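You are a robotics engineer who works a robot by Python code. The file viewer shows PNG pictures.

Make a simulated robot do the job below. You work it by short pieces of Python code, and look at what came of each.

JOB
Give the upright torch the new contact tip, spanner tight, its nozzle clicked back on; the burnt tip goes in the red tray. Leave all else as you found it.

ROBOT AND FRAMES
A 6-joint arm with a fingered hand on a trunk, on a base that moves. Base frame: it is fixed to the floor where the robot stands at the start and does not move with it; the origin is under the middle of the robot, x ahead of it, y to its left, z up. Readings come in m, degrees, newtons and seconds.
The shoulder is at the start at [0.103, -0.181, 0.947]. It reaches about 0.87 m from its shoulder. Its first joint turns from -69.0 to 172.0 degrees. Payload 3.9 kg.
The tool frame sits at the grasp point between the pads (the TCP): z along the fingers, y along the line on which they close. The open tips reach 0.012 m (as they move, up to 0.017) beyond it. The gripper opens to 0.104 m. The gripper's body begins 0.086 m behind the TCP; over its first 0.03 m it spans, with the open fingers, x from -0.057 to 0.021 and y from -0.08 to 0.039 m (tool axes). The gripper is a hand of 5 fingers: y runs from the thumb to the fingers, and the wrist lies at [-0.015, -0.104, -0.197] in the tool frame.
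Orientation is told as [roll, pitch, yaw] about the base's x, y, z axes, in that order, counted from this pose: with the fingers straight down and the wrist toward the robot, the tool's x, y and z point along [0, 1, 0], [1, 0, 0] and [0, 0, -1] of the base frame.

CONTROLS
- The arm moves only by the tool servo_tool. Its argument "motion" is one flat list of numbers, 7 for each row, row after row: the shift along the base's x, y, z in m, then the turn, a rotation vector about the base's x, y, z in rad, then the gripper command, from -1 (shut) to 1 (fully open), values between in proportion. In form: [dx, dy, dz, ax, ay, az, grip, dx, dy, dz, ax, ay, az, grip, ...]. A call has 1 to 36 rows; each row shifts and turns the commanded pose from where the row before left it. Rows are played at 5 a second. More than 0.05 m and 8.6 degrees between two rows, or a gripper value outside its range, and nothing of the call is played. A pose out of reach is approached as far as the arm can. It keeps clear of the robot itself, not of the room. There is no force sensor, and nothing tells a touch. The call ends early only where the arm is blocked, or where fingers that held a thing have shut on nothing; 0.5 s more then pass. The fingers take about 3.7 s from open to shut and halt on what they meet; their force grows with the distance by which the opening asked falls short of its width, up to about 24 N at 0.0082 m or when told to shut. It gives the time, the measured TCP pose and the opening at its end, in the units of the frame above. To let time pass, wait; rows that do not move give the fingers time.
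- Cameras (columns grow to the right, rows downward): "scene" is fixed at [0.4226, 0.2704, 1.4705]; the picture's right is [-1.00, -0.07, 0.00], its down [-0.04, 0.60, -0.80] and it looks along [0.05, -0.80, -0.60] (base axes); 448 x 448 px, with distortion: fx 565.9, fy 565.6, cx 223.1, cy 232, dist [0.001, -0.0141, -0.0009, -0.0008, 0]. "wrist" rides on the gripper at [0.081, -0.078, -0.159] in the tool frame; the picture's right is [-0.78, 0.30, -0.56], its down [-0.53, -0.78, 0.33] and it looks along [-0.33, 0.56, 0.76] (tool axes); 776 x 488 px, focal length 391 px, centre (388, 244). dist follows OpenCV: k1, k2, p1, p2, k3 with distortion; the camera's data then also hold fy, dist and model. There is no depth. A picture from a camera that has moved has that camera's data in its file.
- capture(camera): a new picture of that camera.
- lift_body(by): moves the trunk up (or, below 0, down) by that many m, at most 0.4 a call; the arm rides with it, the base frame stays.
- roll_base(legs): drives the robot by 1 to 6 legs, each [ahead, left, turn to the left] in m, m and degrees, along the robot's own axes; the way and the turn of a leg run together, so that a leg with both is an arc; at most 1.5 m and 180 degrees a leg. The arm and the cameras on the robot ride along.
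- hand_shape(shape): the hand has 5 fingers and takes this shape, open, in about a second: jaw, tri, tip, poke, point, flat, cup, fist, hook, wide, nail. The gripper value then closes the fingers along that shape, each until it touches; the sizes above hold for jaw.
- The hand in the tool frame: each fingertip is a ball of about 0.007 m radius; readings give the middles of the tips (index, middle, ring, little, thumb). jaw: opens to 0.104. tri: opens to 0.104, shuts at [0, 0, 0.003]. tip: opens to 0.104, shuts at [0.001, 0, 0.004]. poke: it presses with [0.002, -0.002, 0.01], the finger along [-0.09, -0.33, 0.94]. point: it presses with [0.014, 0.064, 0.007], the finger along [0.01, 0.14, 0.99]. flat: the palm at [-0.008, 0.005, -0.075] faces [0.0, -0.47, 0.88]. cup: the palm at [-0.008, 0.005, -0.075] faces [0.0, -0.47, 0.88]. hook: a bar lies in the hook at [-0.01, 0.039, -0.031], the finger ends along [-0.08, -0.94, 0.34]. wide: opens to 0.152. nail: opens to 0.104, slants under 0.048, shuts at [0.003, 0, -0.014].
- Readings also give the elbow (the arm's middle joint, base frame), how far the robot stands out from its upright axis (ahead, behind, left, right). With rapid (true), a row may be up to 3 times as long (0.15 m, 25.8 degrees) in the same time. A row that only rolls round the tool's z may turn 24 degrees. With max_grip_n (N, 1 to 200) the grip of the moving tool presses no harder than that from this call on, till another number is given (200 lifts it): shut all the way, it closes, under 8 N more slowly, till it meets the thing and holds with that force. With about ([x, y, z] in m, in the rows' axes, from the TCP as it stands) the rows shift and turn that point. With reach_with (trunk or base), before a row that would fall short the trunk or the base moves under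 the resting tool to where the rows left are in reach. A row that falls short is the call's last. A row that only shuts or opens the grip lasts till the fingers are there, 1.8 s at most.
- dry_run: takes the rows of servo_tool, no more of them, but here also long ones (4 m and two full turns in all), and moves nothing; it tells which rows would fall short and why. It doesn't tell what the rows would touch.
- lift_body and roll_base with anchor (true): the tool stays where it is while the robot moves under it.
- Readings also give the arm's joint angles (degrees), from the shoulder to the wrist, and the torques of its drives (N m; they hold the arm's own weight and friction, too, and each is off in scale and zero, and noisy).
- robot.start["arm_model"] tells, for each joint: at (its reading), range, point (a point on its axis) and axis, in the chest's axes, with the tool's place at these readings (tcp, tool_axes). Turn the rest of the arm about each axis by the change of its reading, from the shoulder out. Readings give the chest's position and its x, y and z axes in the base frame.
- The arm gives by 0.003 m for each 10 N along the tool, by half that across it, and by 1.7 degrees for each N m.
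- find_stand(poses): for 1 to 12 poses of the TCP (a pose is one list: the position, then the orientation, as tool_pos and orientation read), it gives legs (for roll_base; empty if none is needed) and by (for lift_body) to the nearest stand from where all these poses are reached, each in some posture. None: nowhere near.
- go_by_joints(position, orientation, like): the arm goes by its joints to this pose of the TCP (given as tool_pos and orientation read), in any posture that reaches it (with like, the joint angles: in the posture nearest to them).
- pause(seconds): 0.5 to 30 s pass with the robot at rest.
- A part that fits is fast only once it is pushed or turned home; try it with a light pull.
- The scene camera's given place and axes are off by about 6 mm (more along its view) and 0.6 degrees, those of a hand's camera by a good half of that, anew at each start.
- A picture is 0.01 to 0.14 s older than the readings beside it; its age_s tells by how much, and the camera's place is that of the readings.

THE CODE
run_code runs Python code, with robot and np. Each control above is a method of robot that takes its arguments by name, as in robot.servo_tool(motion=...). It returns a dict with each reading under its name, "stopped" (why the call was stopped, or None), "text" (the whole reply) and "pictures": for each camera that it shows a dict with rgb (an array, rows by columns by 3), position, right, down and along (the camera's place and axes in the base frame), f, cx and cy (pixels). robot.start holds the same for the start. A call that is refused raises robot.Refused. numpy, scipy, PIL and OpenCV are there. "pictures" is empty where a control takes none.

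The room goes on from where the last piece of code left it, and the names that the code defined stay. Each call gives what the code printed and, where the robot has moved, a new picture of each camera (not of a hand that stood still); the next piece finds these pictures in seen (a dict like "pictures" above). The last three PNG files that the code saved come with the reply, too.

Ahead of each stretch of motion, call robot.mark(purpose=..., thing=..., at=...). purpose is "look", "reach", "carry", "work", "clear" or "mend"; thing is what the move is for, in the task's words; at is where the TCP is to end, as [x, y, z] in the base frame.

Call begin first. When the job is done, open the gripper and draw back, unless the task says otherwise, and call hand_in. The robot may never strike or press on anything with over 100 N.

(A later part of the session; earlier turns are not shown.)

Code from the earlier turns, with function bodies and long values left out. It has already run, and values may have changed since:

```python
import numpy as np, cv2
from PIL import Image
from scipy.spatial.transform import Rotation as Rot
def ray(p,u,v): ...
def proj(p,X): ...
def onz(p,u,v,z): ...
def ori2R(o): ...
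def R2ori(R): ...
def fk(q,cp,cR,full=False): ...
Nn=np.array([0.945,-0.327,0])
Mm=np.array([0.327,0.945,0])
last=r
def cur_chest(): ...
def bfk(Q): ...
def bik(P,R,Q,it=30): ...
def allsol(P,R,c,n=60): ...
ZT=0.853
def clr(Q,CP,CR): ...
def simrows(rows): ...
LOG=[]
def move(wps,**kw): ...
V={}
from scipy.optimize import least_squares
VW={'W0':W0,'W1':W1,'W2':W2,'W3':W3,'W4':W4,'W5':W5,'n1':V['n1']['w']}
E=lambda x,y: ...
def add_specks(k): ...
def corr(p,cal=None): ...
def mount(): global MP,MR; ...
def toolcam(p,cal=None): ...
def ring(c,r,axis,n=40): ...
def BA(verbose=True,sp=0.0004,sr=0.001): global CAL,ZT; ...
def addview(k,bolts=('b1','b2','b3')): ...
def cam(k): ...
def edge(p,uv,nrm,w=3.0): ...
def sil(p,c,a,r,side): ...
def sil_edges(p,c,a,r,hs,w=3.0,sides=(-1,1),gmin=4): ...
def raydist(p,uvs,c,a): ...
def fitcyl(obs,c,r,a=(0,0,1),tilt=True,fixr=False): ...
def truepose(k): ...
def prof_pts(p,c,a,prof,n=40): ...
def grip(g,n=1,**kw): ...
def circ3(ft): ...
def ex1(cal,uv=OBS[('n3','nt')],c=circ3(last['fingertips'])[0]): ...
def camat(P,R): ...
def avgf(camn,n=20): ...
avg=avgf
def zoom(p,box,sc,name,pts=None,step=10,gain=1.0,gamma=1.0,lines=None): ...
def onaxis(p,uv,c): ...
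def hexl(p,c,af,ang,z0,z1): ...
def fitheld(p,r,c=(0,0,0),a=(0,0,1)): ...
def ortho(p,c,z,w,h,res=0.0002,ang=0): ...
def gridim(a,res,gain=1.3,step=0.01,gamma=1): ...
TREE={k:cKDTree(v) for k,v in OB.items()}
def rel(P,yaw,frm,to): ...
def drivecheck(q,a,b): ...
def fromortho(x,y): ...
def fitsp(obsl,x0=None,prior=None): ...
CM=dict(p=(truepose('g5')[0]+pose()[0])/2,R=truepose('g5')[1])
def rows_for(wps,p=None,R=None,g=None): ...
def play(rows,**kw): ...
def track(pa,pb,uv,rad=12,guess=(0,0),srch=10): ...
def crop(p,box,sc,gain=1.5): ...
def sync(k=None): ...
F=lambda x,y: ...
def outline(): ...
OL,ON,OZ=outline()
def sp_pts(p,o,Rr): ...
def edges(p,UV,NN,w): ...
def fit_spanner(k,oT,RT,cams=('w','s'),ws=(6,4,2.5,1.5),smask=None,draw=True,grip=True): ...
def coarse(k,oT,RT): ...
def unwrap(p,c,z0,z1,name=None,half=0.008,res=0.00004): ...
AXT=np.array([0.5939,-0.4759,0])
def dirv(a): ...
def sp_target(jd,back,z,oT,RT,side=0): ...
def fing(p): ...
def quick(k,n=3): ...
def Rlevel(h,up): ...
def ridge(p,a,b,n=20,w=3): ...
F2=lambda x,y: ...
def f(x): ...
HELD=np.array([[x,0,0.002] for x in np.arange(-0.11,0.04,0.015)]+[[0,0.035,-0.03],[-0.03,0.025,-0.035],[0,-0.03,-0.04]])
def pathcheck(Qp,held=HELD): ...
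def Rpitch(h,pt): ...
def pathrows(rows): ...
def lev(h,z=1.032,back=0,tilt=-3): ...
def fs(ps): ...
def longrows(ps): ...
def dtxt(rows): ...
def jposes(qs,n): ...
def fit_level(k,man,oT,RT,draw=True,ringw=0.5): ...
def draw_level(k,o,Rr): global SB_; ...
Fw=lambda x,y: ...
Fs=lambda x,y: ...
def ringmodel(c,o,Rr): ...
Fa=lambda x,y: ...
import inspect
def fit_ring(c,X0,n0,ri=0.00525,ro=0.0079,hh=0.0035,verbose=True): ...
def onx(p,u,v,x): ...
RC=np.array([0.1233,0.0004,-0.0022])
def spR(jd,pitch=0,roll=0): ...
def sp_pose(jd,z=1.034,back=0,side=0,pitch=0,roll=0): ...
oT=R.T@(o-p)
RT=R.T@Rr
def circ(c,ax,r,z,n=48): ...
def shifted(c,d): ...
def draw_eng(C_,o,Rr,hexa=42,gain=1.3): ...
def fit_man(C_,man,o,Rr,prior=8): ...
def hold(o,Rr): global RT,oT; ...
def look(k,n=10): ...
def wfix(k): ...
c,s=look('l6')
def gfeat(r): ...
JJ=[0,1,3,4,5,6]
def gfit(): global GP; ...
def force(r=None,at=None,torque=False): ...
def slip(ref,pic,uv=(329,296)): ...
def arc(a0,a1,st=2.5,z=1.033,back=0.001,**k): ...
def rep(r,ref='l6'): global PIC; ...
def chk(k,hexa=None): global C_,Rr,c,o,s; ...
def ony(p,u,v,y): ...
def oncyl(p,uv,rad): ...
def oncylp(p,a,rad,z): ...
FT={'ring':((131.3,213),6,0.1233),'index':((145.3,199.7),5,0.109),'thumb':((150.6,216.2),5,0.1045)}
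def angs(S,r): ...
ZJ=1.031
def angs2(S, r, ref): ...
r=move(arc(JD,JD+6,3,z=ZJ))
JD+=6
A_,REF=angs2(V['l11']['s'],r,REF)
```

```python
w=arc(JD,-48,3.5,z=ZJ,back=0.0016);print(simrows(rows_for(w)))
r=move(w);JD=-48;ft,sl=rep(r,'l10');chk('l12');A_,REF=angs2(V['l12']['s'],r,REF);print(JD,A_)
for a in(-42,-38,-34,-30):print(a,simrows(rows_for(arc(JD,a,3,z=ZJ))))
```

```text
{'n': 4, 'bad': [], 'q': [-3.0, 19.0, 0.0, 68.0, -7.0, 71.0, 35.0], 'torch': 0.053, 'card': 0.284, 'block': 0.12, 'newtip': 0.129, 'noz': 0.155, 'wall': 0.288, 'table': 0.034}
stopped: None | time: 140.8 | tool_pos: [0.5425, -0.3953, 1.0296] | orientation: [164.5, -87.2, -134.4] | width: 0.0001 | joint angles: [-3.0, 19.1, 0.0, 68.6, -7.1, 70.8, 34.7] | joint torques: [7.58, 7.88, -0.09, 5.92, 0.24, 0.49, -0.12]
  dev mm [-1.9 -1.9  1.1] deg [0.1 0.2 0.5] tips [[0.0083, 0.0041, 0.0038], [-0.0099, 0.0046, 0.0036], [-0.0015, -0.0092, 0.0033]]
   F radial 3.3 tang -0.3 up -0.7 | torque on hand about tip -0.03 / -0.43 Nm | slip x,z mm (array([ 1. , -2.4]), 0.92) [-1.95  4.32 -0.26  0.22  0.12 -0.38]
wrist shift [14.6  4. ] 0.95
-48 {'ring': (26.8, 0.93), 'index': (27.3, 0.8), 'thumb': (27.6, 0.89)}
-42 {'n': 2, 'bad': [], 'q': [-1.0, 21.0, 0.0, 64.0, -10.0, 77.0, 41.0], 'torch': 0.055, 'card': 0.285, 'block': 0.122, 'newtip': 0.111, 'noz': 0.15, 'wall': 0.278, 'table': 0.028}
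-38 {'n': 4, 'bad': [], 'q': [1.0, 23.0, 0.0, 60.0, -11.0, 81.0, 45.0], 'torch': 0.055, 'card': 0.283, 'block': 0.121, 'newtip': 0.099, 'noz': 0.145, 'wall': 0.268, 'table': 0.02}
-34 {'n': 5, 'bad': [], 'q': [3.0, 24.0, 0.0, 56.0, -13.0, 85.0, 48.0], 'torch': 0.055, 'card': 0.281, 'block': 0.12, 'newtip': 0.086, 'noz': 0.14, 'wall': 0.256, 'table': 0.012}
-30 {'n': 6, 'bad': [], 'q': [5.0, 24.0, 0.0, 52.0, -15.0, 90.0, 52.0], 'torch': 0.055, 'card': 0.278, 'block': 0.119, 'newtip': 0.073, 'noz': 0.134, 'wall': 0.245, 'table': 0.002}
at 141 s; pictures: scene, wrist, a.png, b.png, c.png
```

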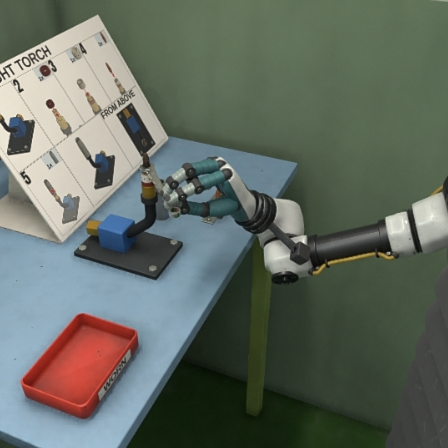

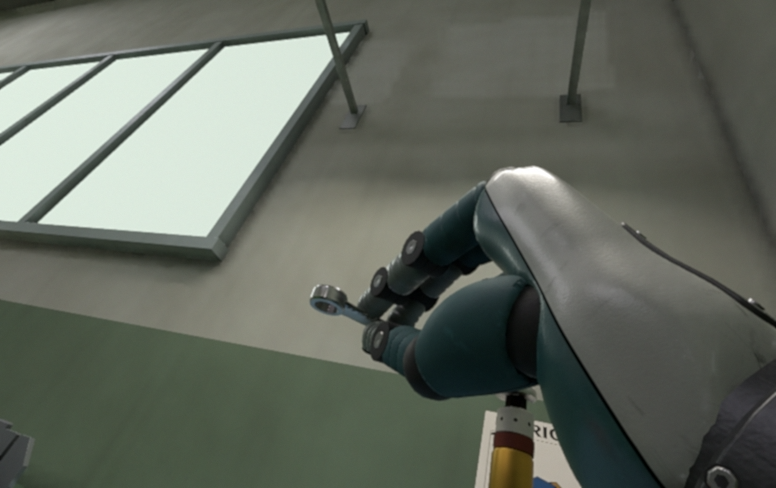

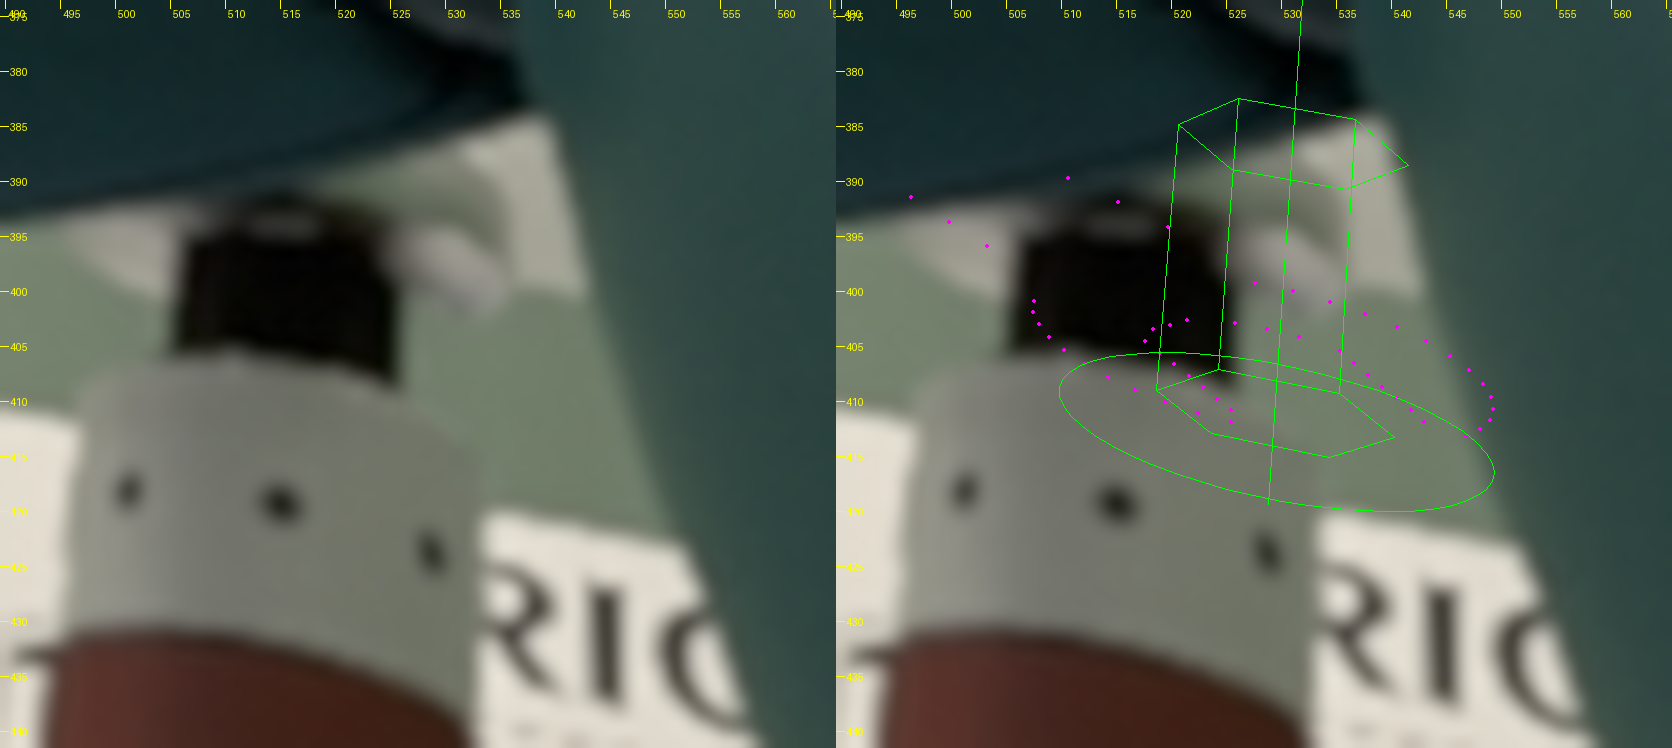

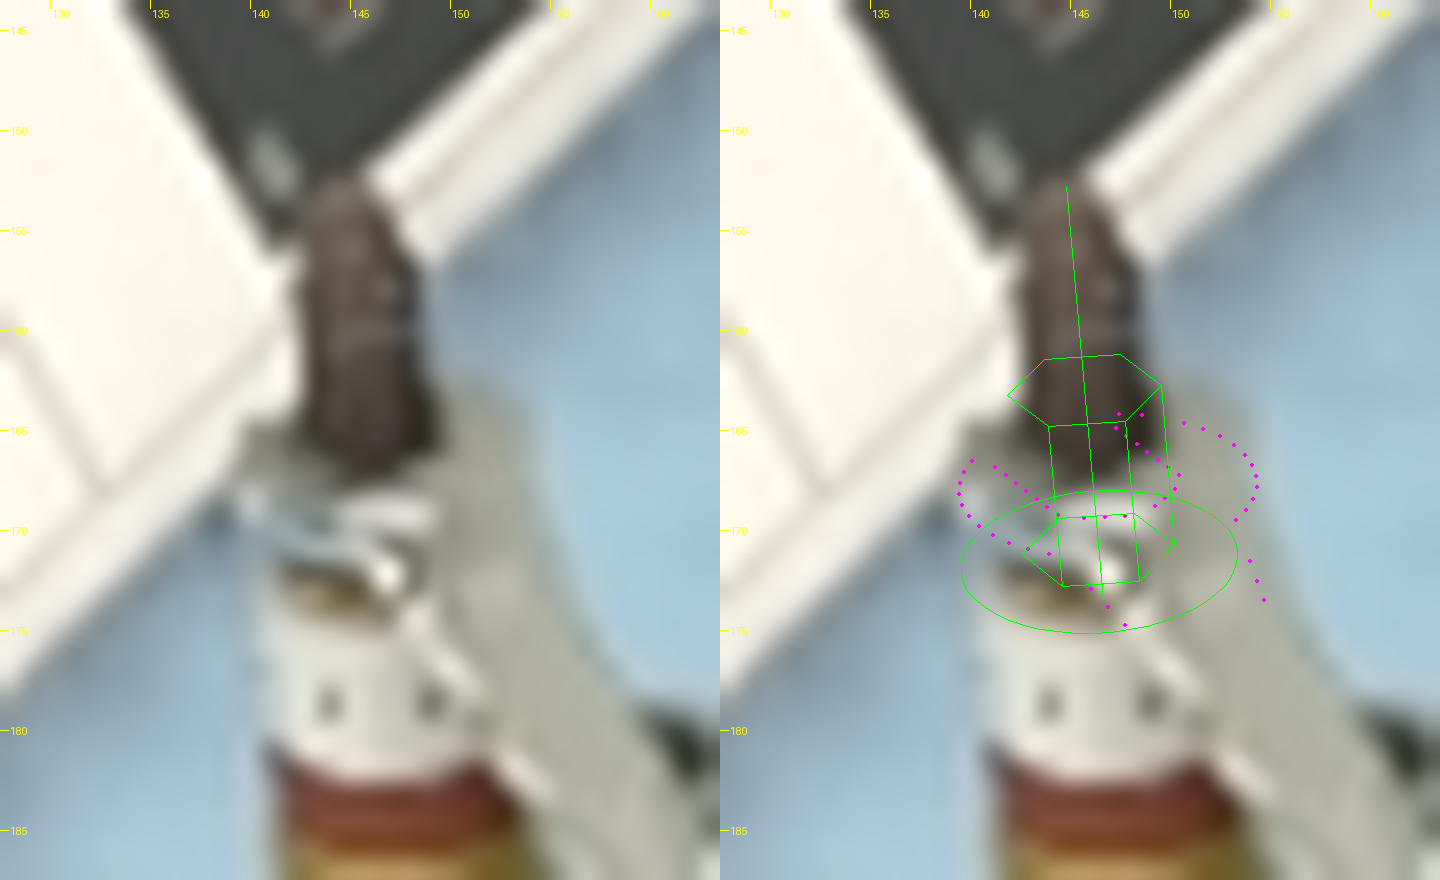

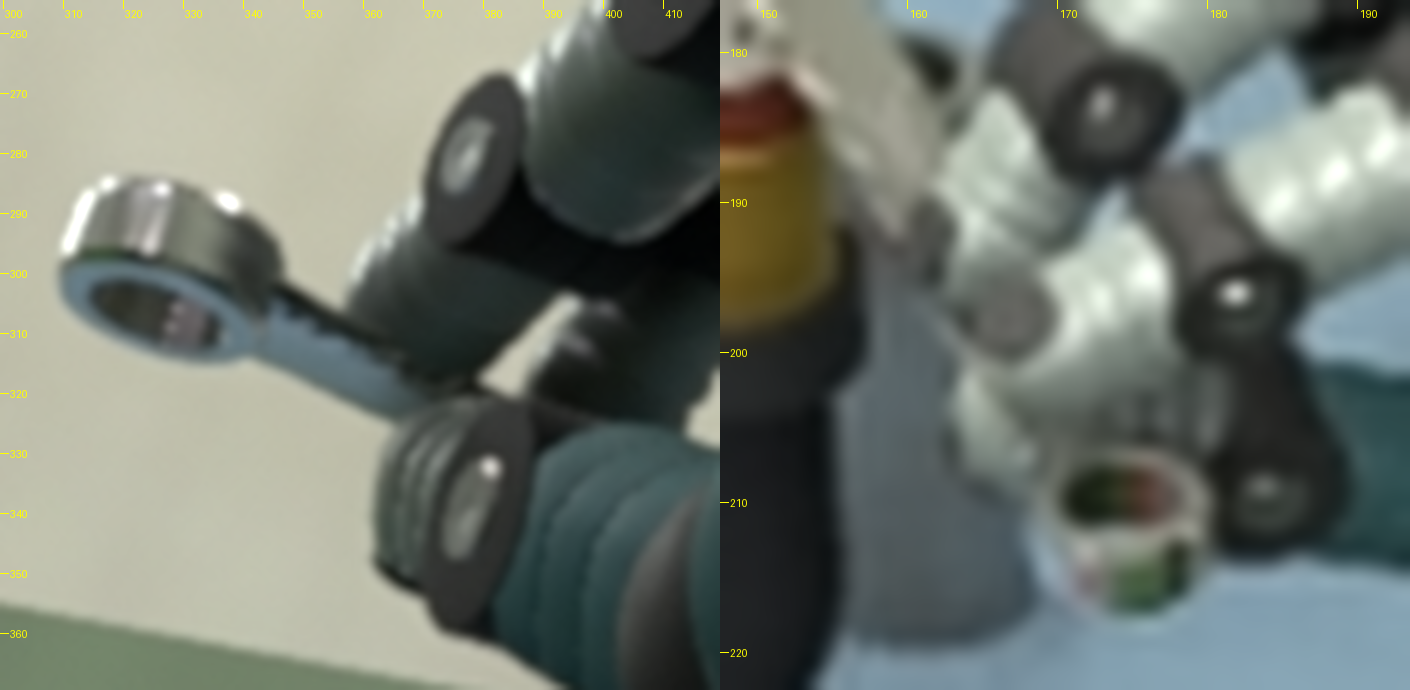

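```python
print([ (onz(s,u/2.5,v/2.5,0.862)@Nn).round(3) for u,v in[(187,630),(390,688),(457,605)]],[ (onz(s,u/2.5,v/2.5,0.862)@Mm).round(3) for u,v in[(187,630),(390,688),(457,605)]])
for rows,r in LOG[-24:-12]:print(r['time'],r['tool_pos'],r['orientation'],r['joint angles'],len(rows),r['robot x, y, heading'])
```

```text
[np.float64(0.842), np.float64(0.687), np.float64(0.686)] [np.float64(-0.205), np.float64(-0.208), np.float64(-0.303)]
101.6 [0.6499, -0.2745, 0.9514] [-0.3, -0.3, 70.4] [41.7, -0.6, 0.0, 65.5, 33.9, -91.6, -63.7] 5 [0.0606, -0.1551, 0.5]
105.1 [0.5939, -0.576, 1.0813] [4.0, -1.6, -10.5] [23.7, 38.7, 0.0, 101.3, 33.6, -84.4, 18.3] 15 [0.0606, -0.1551, 0.5]
105.8 [0.5919, -0.5796, 1.0708] [3.9, -1.6, -10.4] [22.4, 38.9, 0.0, 101.0, 33.5, -82.8, 18.2] 2 [0.0606, -0.1551, 0.5]
106.8 [0.59, -0.5804, 1.0618] [3.9, -1.6, -10.4] [20.9, 39.1, 0.0, 100.9, 33.6, -81.3, 18.3] 2 [0.0606, -0.1551, 0.5]
107.3 [0.5902, -0.5801, 1.0585] [3.9, -1.7, -10.4] [20.6, 39.0, 0.0, 100.7, 33.5, -80.8, 18.3] 2 [0.0606, -0.1551, 0.5]
112.1 [0.5704, -0.5523, 0.9509] [0.0, -5.3, 78.2] [30.5, 35.8, 0.0, 70.2, 74.0, -98.9, -79.1] 14 [0.0792, -0.1877, 2.2]
113.9 [0.5703, -0.5525, 0.8826] [0.0, -4.7, 78.2] [32.6, 31.2, 0.0, 56.4, 67.4, -93.9, -90.3] 6 [0.0792, -0.1877, 2.2]
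116.8 [0.5703, -0.5545, 0.8635] [0.0, -4.5, 78.2] [34.8, 29.8, 0.0, 49.7, 65.4, -92.1, -94.7] 7 [0.0792, -0.1877, 2.2]
118.8 [0.572, -0.5541, 0.8775] [0.1, -4.5, 78.2] [33.3, 30.9, 0.0, 54.4, 66.8, -93.5, -91.5] 7 [0.0792, -0.1877, 2.2]
123.2 [0.5571, -0.3836, 1.1397] [0.4, -31.8, 41.9] [4.6, 45.8, 0.0, 130.4, 64.8, -52.6, -7.7] 17 [0.0792, -0.1877, 2.2]
129.6 [0.588, -0.365, 1.1119] [-179.1, -87.0, -177.8] [-6.0, 6.6, 0.0, 97.6, 5.9, 38.4, 0.7] 18 [0.0828, -0.1194, 1.7]
131.0 [0.5881, -0.3592, 1.0328] [134.2, -85.3, -135.4] [-3.1, 1.4, 0.0, 80.8, 6.8, 52.8, -2.6] 5 [0.0828, -0.1194, 1.7]
at 141 s; pictures: none, as the robot has not moved
```

```python
c=cur_chest();q0=np.array(last['joint angles'],float);off=fk(q0,*c)[0]-CM['p'];print(off,HELD.round(3).tolist())
def ik1(P,R,q):
    Q,ok=bik((c[1].T@(np.array(P)+off-c[0]))[None],(c[1].T@R)[None],np.array([q],float),40);assert ok[0];return Q[0]
W1=sp_pose(-42,ZJ,0.025,pitch=-1,roll=-2);q1=ik1(*W1,q0)
def jinfo(qs,n=14):
    Qp=np.vstack([np.linspace(a,b,n) for a,b in zip(qs[:-1],qs[1:])]);Ps=np.array([fk(q,*c)[0] for q in Qp]);return pathcheck(Qp),np.linalg.norm(np.diff(Ps,axis=0),axis=1).sum().round(3),Ps[::3].round(2).tolist()
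for yw in(30,50):
    q2=ik1([0.59,-0.33,0.93],ori2R([0,-4,yw]),[30,10,0,70,35,-90,-40]);print(q1.round(),q2.round());print(jinfo([q1,q2]))
    for pm,om in(([0.55,-0.35,1.06],[0,-60,yw]),([0.55,-0.34,1.03],[0,-45,yw])):
        print(allsol(pm,ori2R(om),c).tolist())
```

```text
[-0.00359698  0.00038971  0.00365912] [[-0.11, 0.0, 0.002], [-0.095, 0.0, 0.002], [-0.08, 0.0, 0.002], [-0.065, 0.0, 0.002], [-0.05, 0.0, 0.002], [-0.035, 0.0, 0.002], [-0.02, 0.0, 0.002], [-0.005, 0.0, 0.002], [0.01, 0.0, 0.002], [0.025, 0.0, 0.002], [0.0, 0.035, -0.03], [-0.03, 0.025, -0.035], [0.0, -0.03, -0.04]]
[-5. 20.  0. 70. -9. 74. 39.] [ 12.  11.   0. 103.  29. -77. -24.]
({'torch': -0.037, 'card': 0.155, 'block': 0.063, 'newtip': 0.135, 'noz': 0.115, 'wall': 0.275, 'table': 0.046, 'held': {'torch': 0.003, 'card': 0.111, 'block': 0.021, 'newtip': 0.209, 'noz': 0.085}, 'minz': 0.926}, np.float64(0.337), [[0.52, -0.38, 1.03], [0.62, -0.42, 1.02], [0.66, -0.44, 0.98], [0.66, -0.4, 0.94], [0.61, -0.35, 0.93]])
[[-14.2, 30.4, 0.0, 100.5, -32.9, 25.9, 62.8]]
[[-12.5, 35.8, 0.0, 100.1, -65.7, 22.5, 98.3], [-15.0, 37.0, 0.0, 122.2, 62.2, -21.2, -25.6]]
[-5. 20.  0. 70. -9. 74. 39.] [ 17.  16.   0.  97.  45. -84. -42.]
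({'torch': -0.037, 'card': 0.131, 'block': 0.049, 'newtip': 0.128, 'noz': 0.091, 'wall': 0.275, 'table': 0.045, 'held': {'torch': 0.003, 'card': 0.088, 'block': 0.014, 'newtip': 0.2, 'noz': 0.074}, 'minz': 0.914}, np.float64(0.392), [[0.52, -0.38, 1.03], [0.63, -0.45, 1.01], [0.67, -0.46, 0.96], [0.67, -0.42, 0.92], [0.61, -0.35, 0.92]])
[[-3.0, 34.5, 0.0, 83.6, -40.2, 53.9, 74.5], [-4.3, 51.8, 0.0, 97.9, 151.3, -42.4, -96.7]]
[[-4.7, 49.4, 0.0, 108.1, 116.5, -37.6, -67.0], [-2.1, 37.0, 0.0, 86.2, -59.0, 50.3, 90.0]]
at 141 s; pictures: none, as the robot has not moved
```

```python
from scipy.special import comb
def bez(C,n):
    t=np.linspace(0,1,n)[:,None];k=len(C)-1;return sum(comb(k,i)*t**i*(1-t)**(k-i)*np.array(C[i],float) for i in range(k+1))
def optpath(qa,qb,nc=3,held=HELD,cl=0.045,hcl=0.05,n=30):
    c=cur_chest();CP=np.tile(c[0],(n,1));CR=np.tile(c[1],(n,1,1));t=np.linspace(0,1,n)
    def Qof(x):
        M=np.zeros((nc,7));M[:,JJ]=x.reshape(nc,6);return [qa,*M,qb]
    def f(x):
        Q=bez(Qof(x),n);p,r_,_,_=bfk(Q);o=clr(Q,CP,CR);X=(p[:,None]+held@r_.transpose(0,2,1))@c[1].T+c[0]
        dr=Rot.from_matrix(r_[1:]@r_[:-1].transpose(0,2,1)).as_rotvec();out=[np.diff(p,axis=0).ravel()*30,dr.ravel()*4,np.radians(np.diff(Q,axis=0)).ravel()*2]
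        hd=np.min([tr.query(X)[0].min(1) for tr in TREE.values()]+[X[...,2].min(1)-ZT],0);ad=np.min(list(o.values()),0)
        for d,L in((hd,hcl),(ad,cl)):
            need=np.minimum(L,np.minimum(d[0]+t*0.25,d[-1]+(1-t)*0.25));out.append(np.maximum(0,need-d)*100)
        out.append(np.maximum(0,Q[:,3]-132)*0.1);out.append(np.maximum(0,min(8,qa[1],qb[1])-Q[:,1])*0.2)
        return np.concatenate(out)
    x0=np.linspace(qa,qb,nc+2)[1:-1][:,JJ].copy();x0[:,2]+=25
    s_=least_squares(f,x0.ravel(),diff_step=1e-3,max_nfev=60);return Qof(s_.x)
def qposes(C,sm=0.03,sd=7.8,sq=11):
    Q=bez(C,300);PR=[fk(q,*c) for q in Q];P=np.array([a for a,_ in PR]);R=Rot.from_matrix([b for _,b in PR])
    d=np.max([np.linalg.norm(np.diff(P,axis=0),axis=1)/sm,np.degrees((R[1:]*R[:-1].inv()).magnitude())/sd,np.abs(np.diff(Q,axis=0)).max(1)/sq],0);S_=np.r_[0,np.cumsum(d)];n=int(np.ceil(S_[-1]))
    I=np.searchsorted(S_,np.linspace(0,S_[-1]-1e-9,n+1)[1:]);return [(P[i]+off0,R[i].as_matrix()) for i in I],Q[I]
off0=-off
q2=ik1([0.595,-0.335,0.915],ori2R([0,-3,40]),[30,10,0,70,35,-90,-40])
Cb=optpath(q1,q2);ps,Qp=qposes(Cb);print(pathcheck(Qp))
for (P,R),q in zip(ps,Qp):print(P.round(3),R2ori(R).round(),q.round())
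pre=[w[:2] for w in arc(JD,-42,3,z=ZJ,back=0.002)]+[sp_pose(-42.5,ZJ,0.007,pitch=-1,roll=-2),sp_pose(-42.5,ZJ,0.015,pitch=-1,roll=-2),W1]
rows=longrows(pre+ps);print(len(rows),np.linalg.norm(rows[:,:3],axis=1).max(),np.degrees(np.linalg.norm(rows[:,3:6],axis=1)).max(),dtxt(rows))
```

```text
{'torch': 0.045, 'card': 0.211, 'block': 0.101, 'newtip': 0.139, 'noz': 0.179, 'wall': 0.273, 'table': 0.056, 'held': {'torch': 0.006, 'card': 0.14, 'block': 0.057, 'newtip': 0.252, 'noz': 0.17}, 'minz': 0.917}
[ 0.537 -0.38   1.053] [-132.  -86.  164.] [-6. 21.  0. 76. -9. 68. 35.]
[ 0.557 -0.378  1.076] [-109.  -85.  135.] [-6. 20.  0. 82. -7. 59. 30.]
[ 0.577 -0.378  1.095] [-90. -84. 110.] [-6. 20.  0. 88. -6. 49. 25.]
[ 0.596 -0.381  1.106] [-61. -83.  76.] [-5. 18.  0. 93. -3. 39. 19.]
[ 0.612 -0.384  1.108] [-34. -81.  44.] [-5. 17.  0. 98. -0. 28. 14.]
[ 0.626 -0.386  1.103] [-19. -76.  25.] [ -4.  16.   0. 101.   3.  17.   9.]
[ 0.636 -0.385  1.091] [-12. -69.  16.] [ -3.  14.   0. 105.   6.   6.   4.]
[ 0.643 -0.381  1.075] [ -9. -62.  13.] [ -2.  13.   0. 107.   9.  -5.  -0.]
[ 0.646 -0.374  1.057] [ -9. -55.  13.] [ -1.  12.   0. 109.  13. -16.  -5.]
[ 0.646 -0.366  1.039] [ -9. -47.  15.] [  1.  12.   0. 110.  16. -26.  -9.]
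[ 0.643 -0.357  1.021] [ -9. -40.  18.] [  2.  12.   0. 110.  20. -35. -14.]
[ 0.638 -0.35   1.004] [-10. -33.  21.] [  4.  12.   0. 110.  23. -44. -18.]
[ 0.632 -0.345  0.987] [ -9. -26.  25.] [  6.  13.   0. 109.  26. -52. -21.]
[ 0.624 -0.342  0.97 ] [ -8. -20.  29.] [  8.  13.   0. 107.  29. -60. -25.]
[ 0.615 -0.34   0.953] [ -7. -14.  33.] [ 10.  14.   0. 105.  32. -66. -28.]
[ 0.606 -0.338  0.934] [-4. -8. 36.] [ 13.  14.   0. 101.  34. -73. -31.]
[ 0.595 -0.335  0.915] [ 0. -3. 40.] [ 15.  13.   0.  97.  37. -79. -34.]
22 0.030826022590304664 7.91960630103545 every row is in reach
at 141 s; pictures: scene, wrist
```

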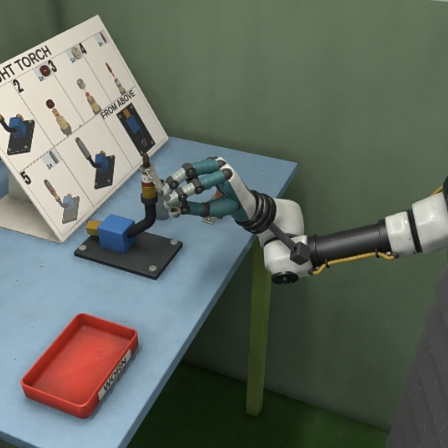

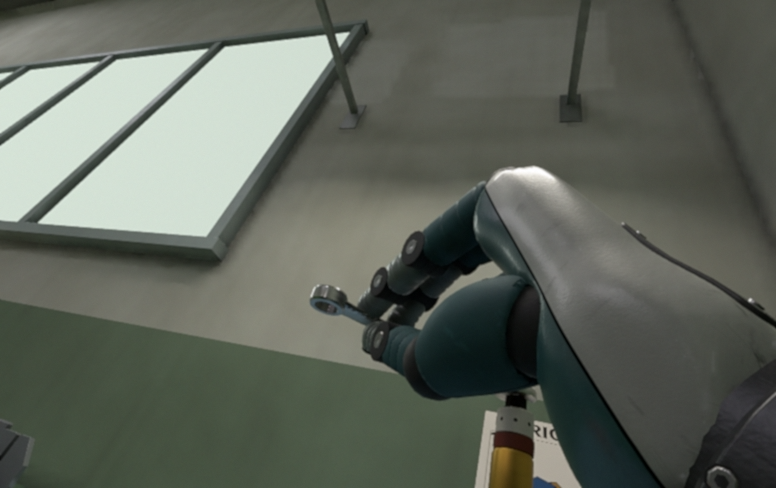

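```python
W1=sp_pose(-50,1.045,0.058,pitch=-1,roll=-2);q1=ik1(*W1,q0)
Cb=optpath(q1,q2,hcl=0.055);ps,Qp=qposes(Cb);pc=pathcheck(bez(Cb,60));print(pc)
for (P,R),q in list(zip(ps,Qp))[::2]:print(P.round(3),R2ori(R).round(),q.round())
pre1=[w[:2] for w in arc(JD,-42,3,z=ZJ,back=0.002)]
pre2=[sp_pose(-42.5,ZJ,0.007,pitch=-1,roll=-2),sp_pose(-42.5,ZJ,0.014,pitch=-1,roll=-2),sp_pose(-43,ZJ+.001,0.024,pitch=-1,roll=-2),sp_pose(-46,ZJ+.005,0.04,pitch=-1,roll=-2),W1]
rows=longrows(pre1+pre2+ps);t=dtxt(rows);print(len(rows),t)
if pc['held']['torch']>0.035 and pc['torch']>0.035 and t.startswith('every'):
    play(rows[:2],max_grip_n=14);JD=-42;rep(last,'l12')
    robot.mark(purpose='carry',thing='spanner',at=[0.595,-0.335,0.865])
    play(longrows(pre2+ps));look('p1');print(slip(VW['l12'],VW['p1']))
```

```text
{'torch': 0.05, 'card': 0.211, 'block': 0.101, 'newtip': 0.195, 'noz': 0.199, 'wall': 0.29, 'table': 0.086, 'held': {'torch': 0.035, 'card': 0.14, 'block': 0.057, 'newtip': 0.251, 'noz': 0.176}, 'minz': 0.917}
[ 0.507 -0.339  1.046] [-85. -88. 106.] [-16.  12.   0.  92.  -7.  55.  21.]
[ 0.521 -0.343  1.062] [-48. -80.  56.] [-20.   9.   0. 104.  -4.  37.   6.]
[ 0.552 -0.356  1.077] [-41. -70.  41.] [-18.   8.   0. 114.   2.  15.  -8.]
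[ 0.583 -0.359  1.08 ] [-37. -58.  35.] [-12.   9.   0. 120.   9.  -7. -19.]
[ 0.605 -0.349  1.063] [-31. -44.  35.] [ -6.  11.   0. 121.  17. -29. -27.]
[ 0.61  -0.34   1.029] [-25. -31.  37.] [ -0.  13.   0. 119.  24. -47. -31.]
[ 0.604 -0.336  0.982] [-16. -19.  39.] [  5.  14.   0. 114.  30. -62. -34.]
[ 0.596 -0.336  0.935] [-6. -8. 40.] [ 11.  14.   0. 104.  35. -74. -34.]
23 every row is in reach
at 141 s; pictures: scene, wrist
```

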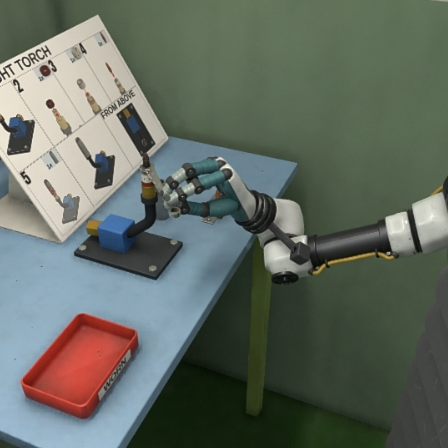

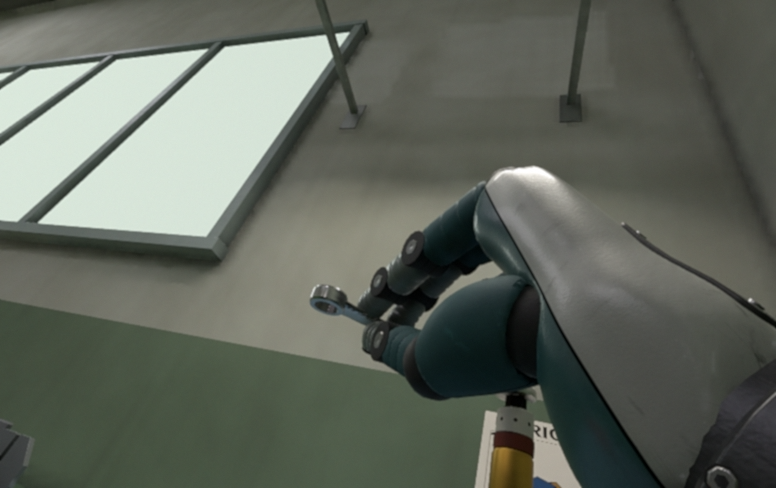

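```python
exec(inspect.getsource(optpath).replace('min(8,qa[1],qb[1])','min(14,qa[1],qb[1])'))
W1=sp_pose(-44,1.052,0.048,pitch=-1,roll=-2);q1=ik1(*W1,q0)
Cb=optpath(q1,q2,hcl=0.055);ps,Qp=qposes(Cb);pc=pathcheck(bez(Cb,60));print(pc,pathcheck(Qp)['held'])
for (P,R),q in list(zip(ps,Qp))[::2]:print(P.round(3),R2ori(R).round(),q.round())
pre2=[sp_pose(-42.5,ZJ,0.007,pitch=-1,roll=-2),sp_pose(-42.5,ZJ,0.014,pitch=-1,roll=-2),sp_pose(-43,ZJ+.001,0.024,pitch=-1,roll=-2),sp_pose(-43,ZJ+.008,0.038,pitch=-1,roll=-2),W1]
rows=longrows(pre1+pre2+ps);t=dtxt(rows);print(len(rows),t)
if pc['held']['torch']>0.024 and pc['torch']>0.035 and t.startswith('every'):
    play(rows[:2],max_grip_n=14);JD=-42;rep(last,'l12')
    robot.mark(purpose='carry',thing='spanner',at=[0.595,-0.335,0.865])
    play(longrows(pre2+ps));look('p1');print(slip(VW['l12'],VW['p1']))
```

```text
{'torch': 0.05, 'card': 0.211, 'block': 0.101, 'newtip': 0.168, 'noz': 0.199, 'wall': 0.223, 'table': 0.079, 'held': {'torch': 0.026, 'card': 0.14, 'block': 0.057, 'newtip': 0.244, 'noz': 0.176}, 'minz': 0.917} {'torch': 0.037, 'card': 0.14, 'block': 0.057, 'newtip': 0.244, 'noz': 0.177}
[ 0.498 -0.363  1.052] [ 12. -88.  16.] [-17.  20.   0.  91.  -5.  57.  31.]
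[ 0.495 -0.363  1.064] [-11. -78.  29.] [-26.  21.   0. 108.   1.  36.  17.]
[ 0.503 -0.361  1.072] [-20. -68.  32.] [-29.  22.   0. 121.  10.  15.   1.]
[ 0.519 -0.351  1.07 ] [-27. -56.  37.] [-26.  22.   0. 129.  20.  -5. -14.]
[ 0.54  -0.334  1.058] [-29. -43.  43.] [-18.  22.   0. 131.  29. -26. -27.]
[ 0.561 -0.323  1.027] [-24. -31.  45.] [ -8.  20.   0. 127.  35. -46. -34.]
[ 0.574 -0.326  0.983] [-14. -19.  42.] [  1.  17.   0. 119.  36. -62. -34.]
[ 0.585 -0.333  0.935] [-5. -8. 39.] [ 10.  15.   0. 106.  36. -74. -33.]
23 every row is in reach
stopped: None | time: 141.7 | tool_pos: [0.5351, -0.3986, 1.0282] | orientation: [159.8, -87.1, -124.6] | width: 0.0001 | joint angles: [-1.6, 21.0, 0.0, 64.9, -9.2, 75.8, 40.3] | joint torques: [7.91, 6.9, -0.07, 5.88, -0.08, 0.8, -0.09]
  dev mm [-0.7  0.2 -0.3] deg [ 0.3  0.3 -0.4] tips [[0.0083, 0.0041, 0.0038], [-0.0083, 0.0055, 0.0044], [-0.0015, -0.0092, 0.0033]]
   F radial 0.3 tang 0.6 up -0.9 | torque on hand about tip 0.06 / -0.14 Nm | slip x,z mm (array([0.5, 0.2]), 0.98) [-2.54  0.4   1.38 -0.16  0.62 -0.31]
stopped: None | time: 146.8 | tool_pos: [0.5949, -0.3369, 0.9146] | orientation: [-0.1, -3.0, 40.0] | width: 0.0001 | joint angles: [15.2, 13.3, 0.0, 96.5, 36.5, -78.5, -34.6] | joint torques: [12.41, 4.42, -0.15, 7.72, -0.26, 0.64, 0.0]
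  dev mm [-0.1 -1.9 -0.4] deg [-0.1 -0.1 -0. ] tips [[0.0083, 0.0041, 0.0038], [-0.009, 0.0053, 0.0036], [-0.0002, -0.0079, 0.0031]]
(array([-9.2,  2.2]), 0.42)
at 147 s; pictures: scene, wrist
```

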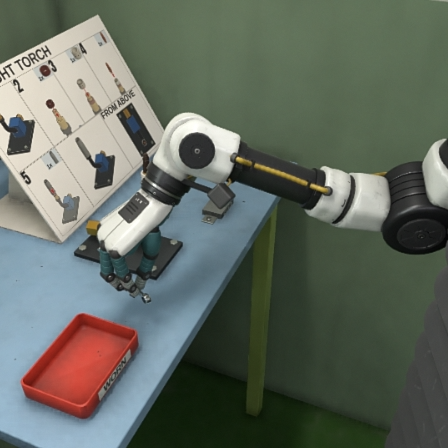

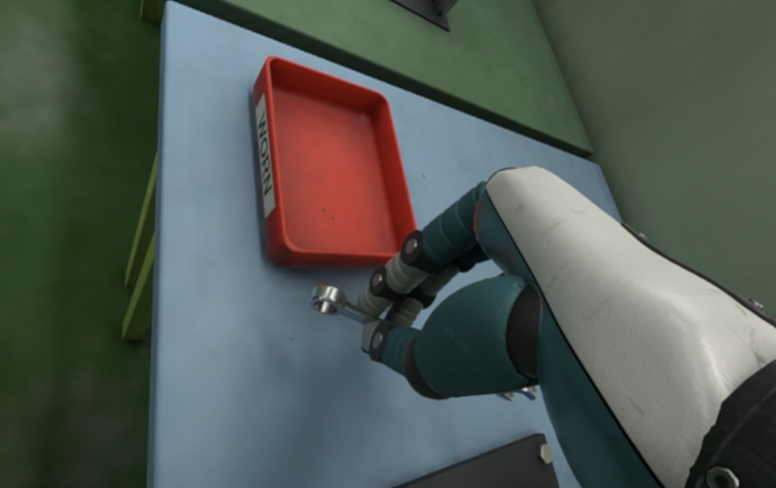

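```python
cw=corr(VW['p1']);s=corr(V['p1']['s'])
o=CM['p']+CM['R']@(oT+[0,0.004,0]);Rr=CM['R']@RT@Rot.from_euler('y',2.5,degrees=True).as_matrix()
def draw3(k,o,Rr):
    c_=corr(VW[k]);P3=np.vstack([ringmodel(c_,o,Rr)[0],np.c_[OL,OZ[:,1]][OL[:,0]<0.013]]);UV=proj(c_,o+P3@Rr.T);ims=[]
    for U in(None,UV):
        row=[]
        for B in((300,270,370,330),(480,370,550,430)):zoom(c_,B,9,'a.png',U,gain=1.3,step=5);row.append(np.array(Image.open('a.png')))
        ims.append(np.hstack(row))
    Image.fromarray(np.vstack(ims)).save('a.png')
    c_=corr(V[k]['s']);UV=proj(c_,o+np.vstack([ringmodel(c_,o,Rr)[0][::2],sp_pts(c_,o,Rr)[0]])@Rr.T);u,v_=((UV.max(0)+UV.min(0))/2).astype(int);B=(u-38,v_-34,u+38,v_+34)
    zoom(c_,B,11,'b.png',gain=1.2,step=5);a=np.array(Image.open('b.png'));zoom(c_,B,11,'b.png',UV,gain=1.2,step=5);Image.fromarray(np.hstack([a,np.array(Image.open('b.png'))])).save('b.png')
p,R=truepose('p1');o=p+R@(oT+[0,0.004,0]);Rr=R@RT@Rot.from_euler('y',2.5,degrees=True).as_matrix()
draw3('p1',o,Rr);print(o,Rr.round(3))
```

```text
[ 0.66289532 -0.40275407  0.91464643] [[-0.67  -0.062  0.739]
 [ 0.74   0.013  0.672]
 [-0.051  0.998  0.037]]
at 147 s; pictures: a.png, b.png
```

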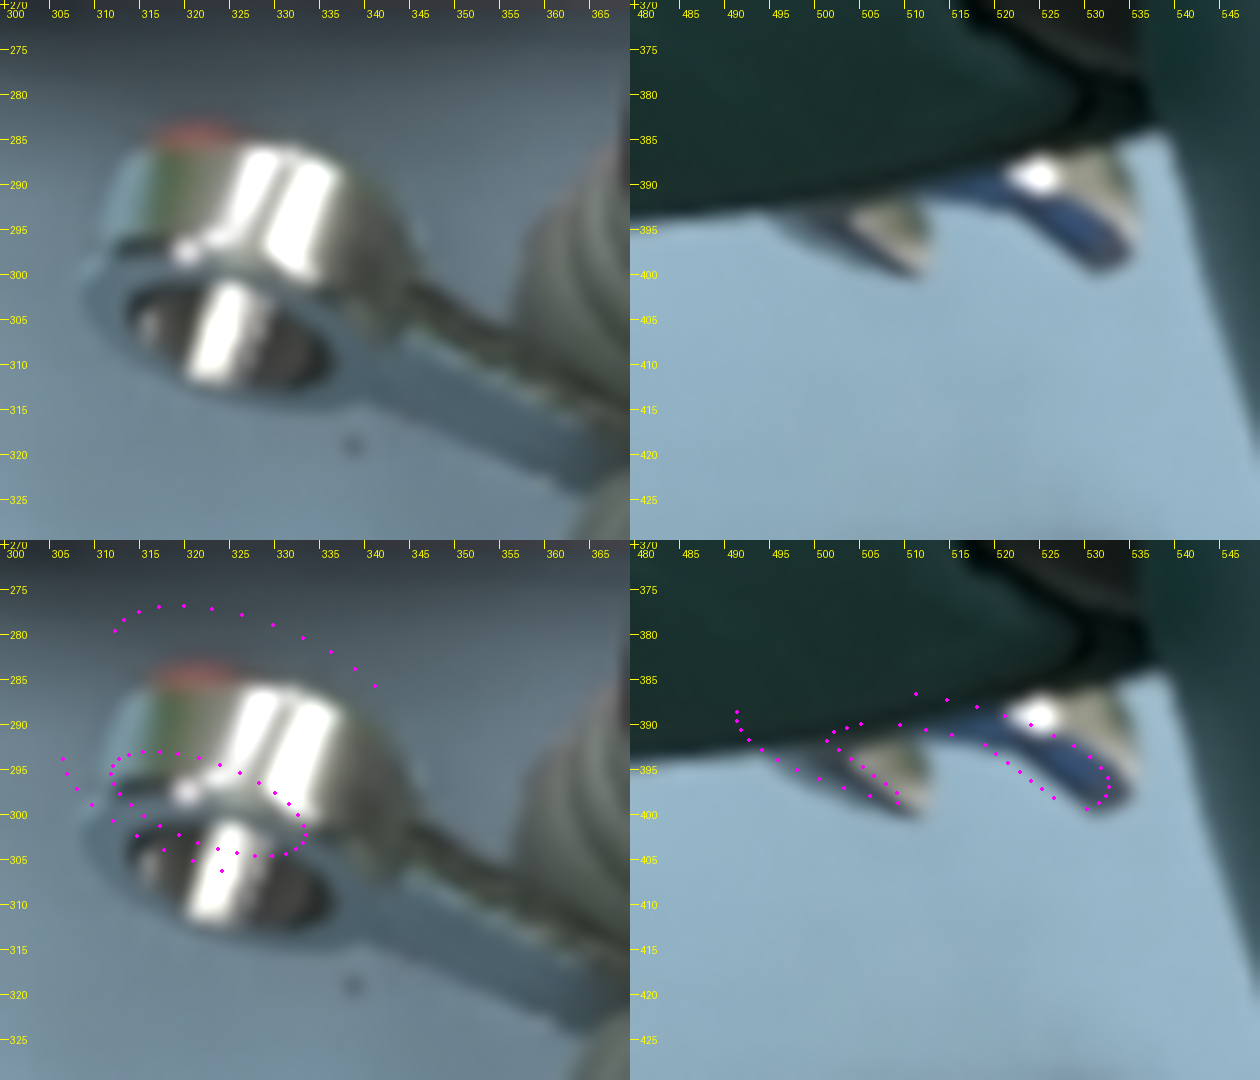

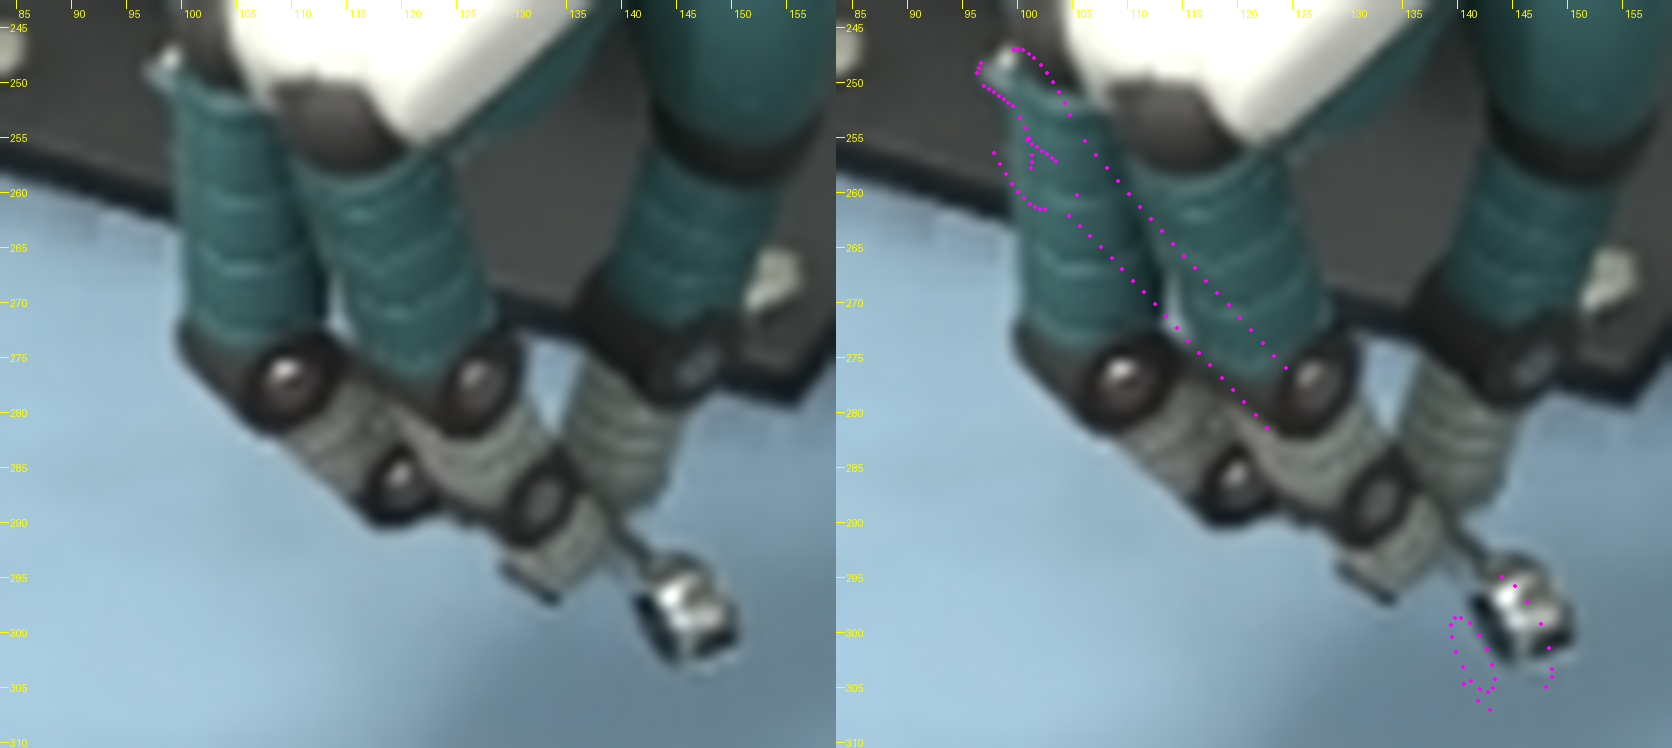

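```python
man=[('w','tipM_b',(512.7,400)),('w','tipP_b',(529.5,399.7)),('w','ring_b',(325,307)),('s','ring_c',(146,298)),('s','tipP_t',(96.8,249.5))]
o,Rr=fit_man({'w':cw,'s':s},man,o,Rr,prior=30);print(R.T@(o-p),o+Rr@RC,Rr.round(3))
Rd=ori2R([0,-3,40]);PD=np.array([0.595,-0.335,0])
r=move([(PD+[0,0,0.885],Rd,None,0.015),(PD+[0,0,0.873],Rd,None,0.006),(PD+[0,0,0.8675],Rd,None,0.003)]);print(force(r),force(r,torque=True))
cw,s=look('p2');print(track(VW['p1'],VW['p2'],(327,299),18),track(VW['p1'],VW['p2'],(528,396),7))
```

```text
jaw [ 0.6632 -0.4038  0.9147] dir -30.9 pitch,roll [ 1.6 88.4] | back,side mm -22.4 97.5 res [-0.6 -0.3  0.4  0.5 -0.5 -0.1 -0.5 -0.5 -0.9 -0.4  0.2]
[-0.09556891  0.00701226  0.00189717] [ 0.57588708 -0.31679868  0.91167587] [[-0.696 -0.039  0.717]
 [ 0.718  0.     0.696]
 [-0.028  0.999  0.028]]
stopped: None | time: 148.7 | tool_pos: [0.5948, -0.3366, 0.8681] | orientation: [-0.1, -3.0, 40.0] | width: 0.0001 | joint angles: [14.2, 12.0, 0.0, 89.6, 36.4, -72.0, -39.3] | joint torques: [12.32, 3.44, -0.12, 7.54, -0.27, 0.73, -0.09]
  dev mm [-0.2 -1.6  0.6] deg [-0.1 -0.1 -0. ] tips [[0.0083, 0.0041, 0.0038], [-0.009, 0.0053, 0.0036], [-0.0002, -0.0079, 0.0031]]
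[-0.7 -0.1  0.6] [-0.34  0.17  0.62 -0.09  0.1  -0.06]
(array([ 0.1, -0.1]), 0.88) (array([ 0.3, -0.2]), 0.91)
at 149 s; pictures: scene, wrist
```

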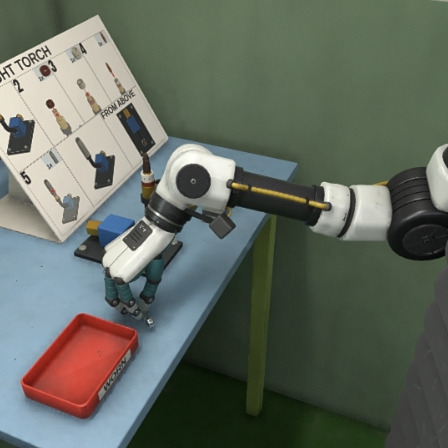

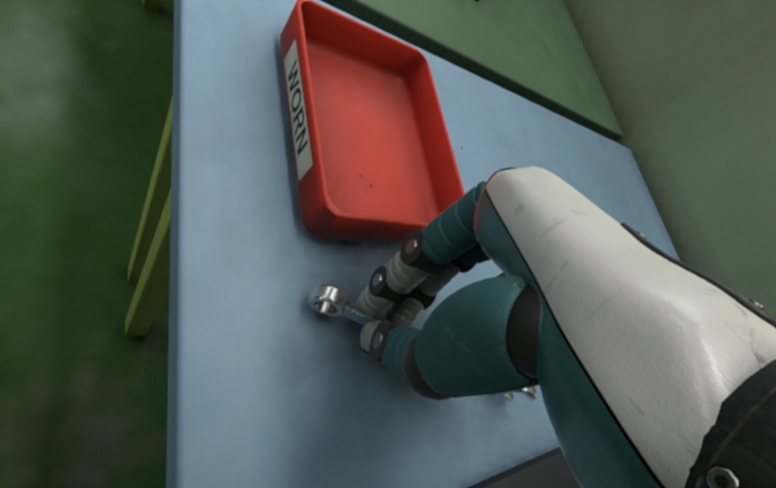

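```python
r=move([(PD+[0,0,0.8628],Rd,None,0.0025)]);print(force(r),force(r,torque=True))
cw,s=look('p3');print(track(VW['p2'],VW['p3'],(327,299),18),track(VW['p2'],VW['p3'],(528,396),7),track(V['p2']['s'],V['p3']['s'],(151,322),5),track(V['p2']['s'],V['p3']['s'],(125,300),10))
zoom(cw,(290,260,560,420),5,'a.png',gain=1.4);zoom(s,(95,265,175,340),12,'b.png',gain=1.2)
```

```text
stopped: None | time: 149.4 | tool_pos: [0.5943, -0.3348, 0.8637] | orientation: [-0.3, -3.1, 40.0] | width: 0.0001 | joint angles: [14.2, 11.8, 0.0, 88.8, 36.4, -71.3, -39.9] | joint torques: [12.25, 3.13, -0.05, 6.67, -0.3, 0.56, -0.09]
  dev mm [-0.7  0.2  0.9] deg [-0.2 -0.3 -0. ] tips [[0.0083, 0.0041, 0.0038], [-0.009, 0.0053, 0.0036], [-0.0002, -0.0079, 0.0031]]
[-0.9 -0.3  2.1] [-3.08 -0.2   2.7  -0.01 -0.42 -0.22]
(array([ 0.3, -0.3]), 0.98) (array([-0.5,  0.3]), 0.96) (array([0.1, 1.9]), 0.87) (array([0.3, 2.2]), 0.95)
at 149 s; pictures: scene, wrist, a.png, b.png
```

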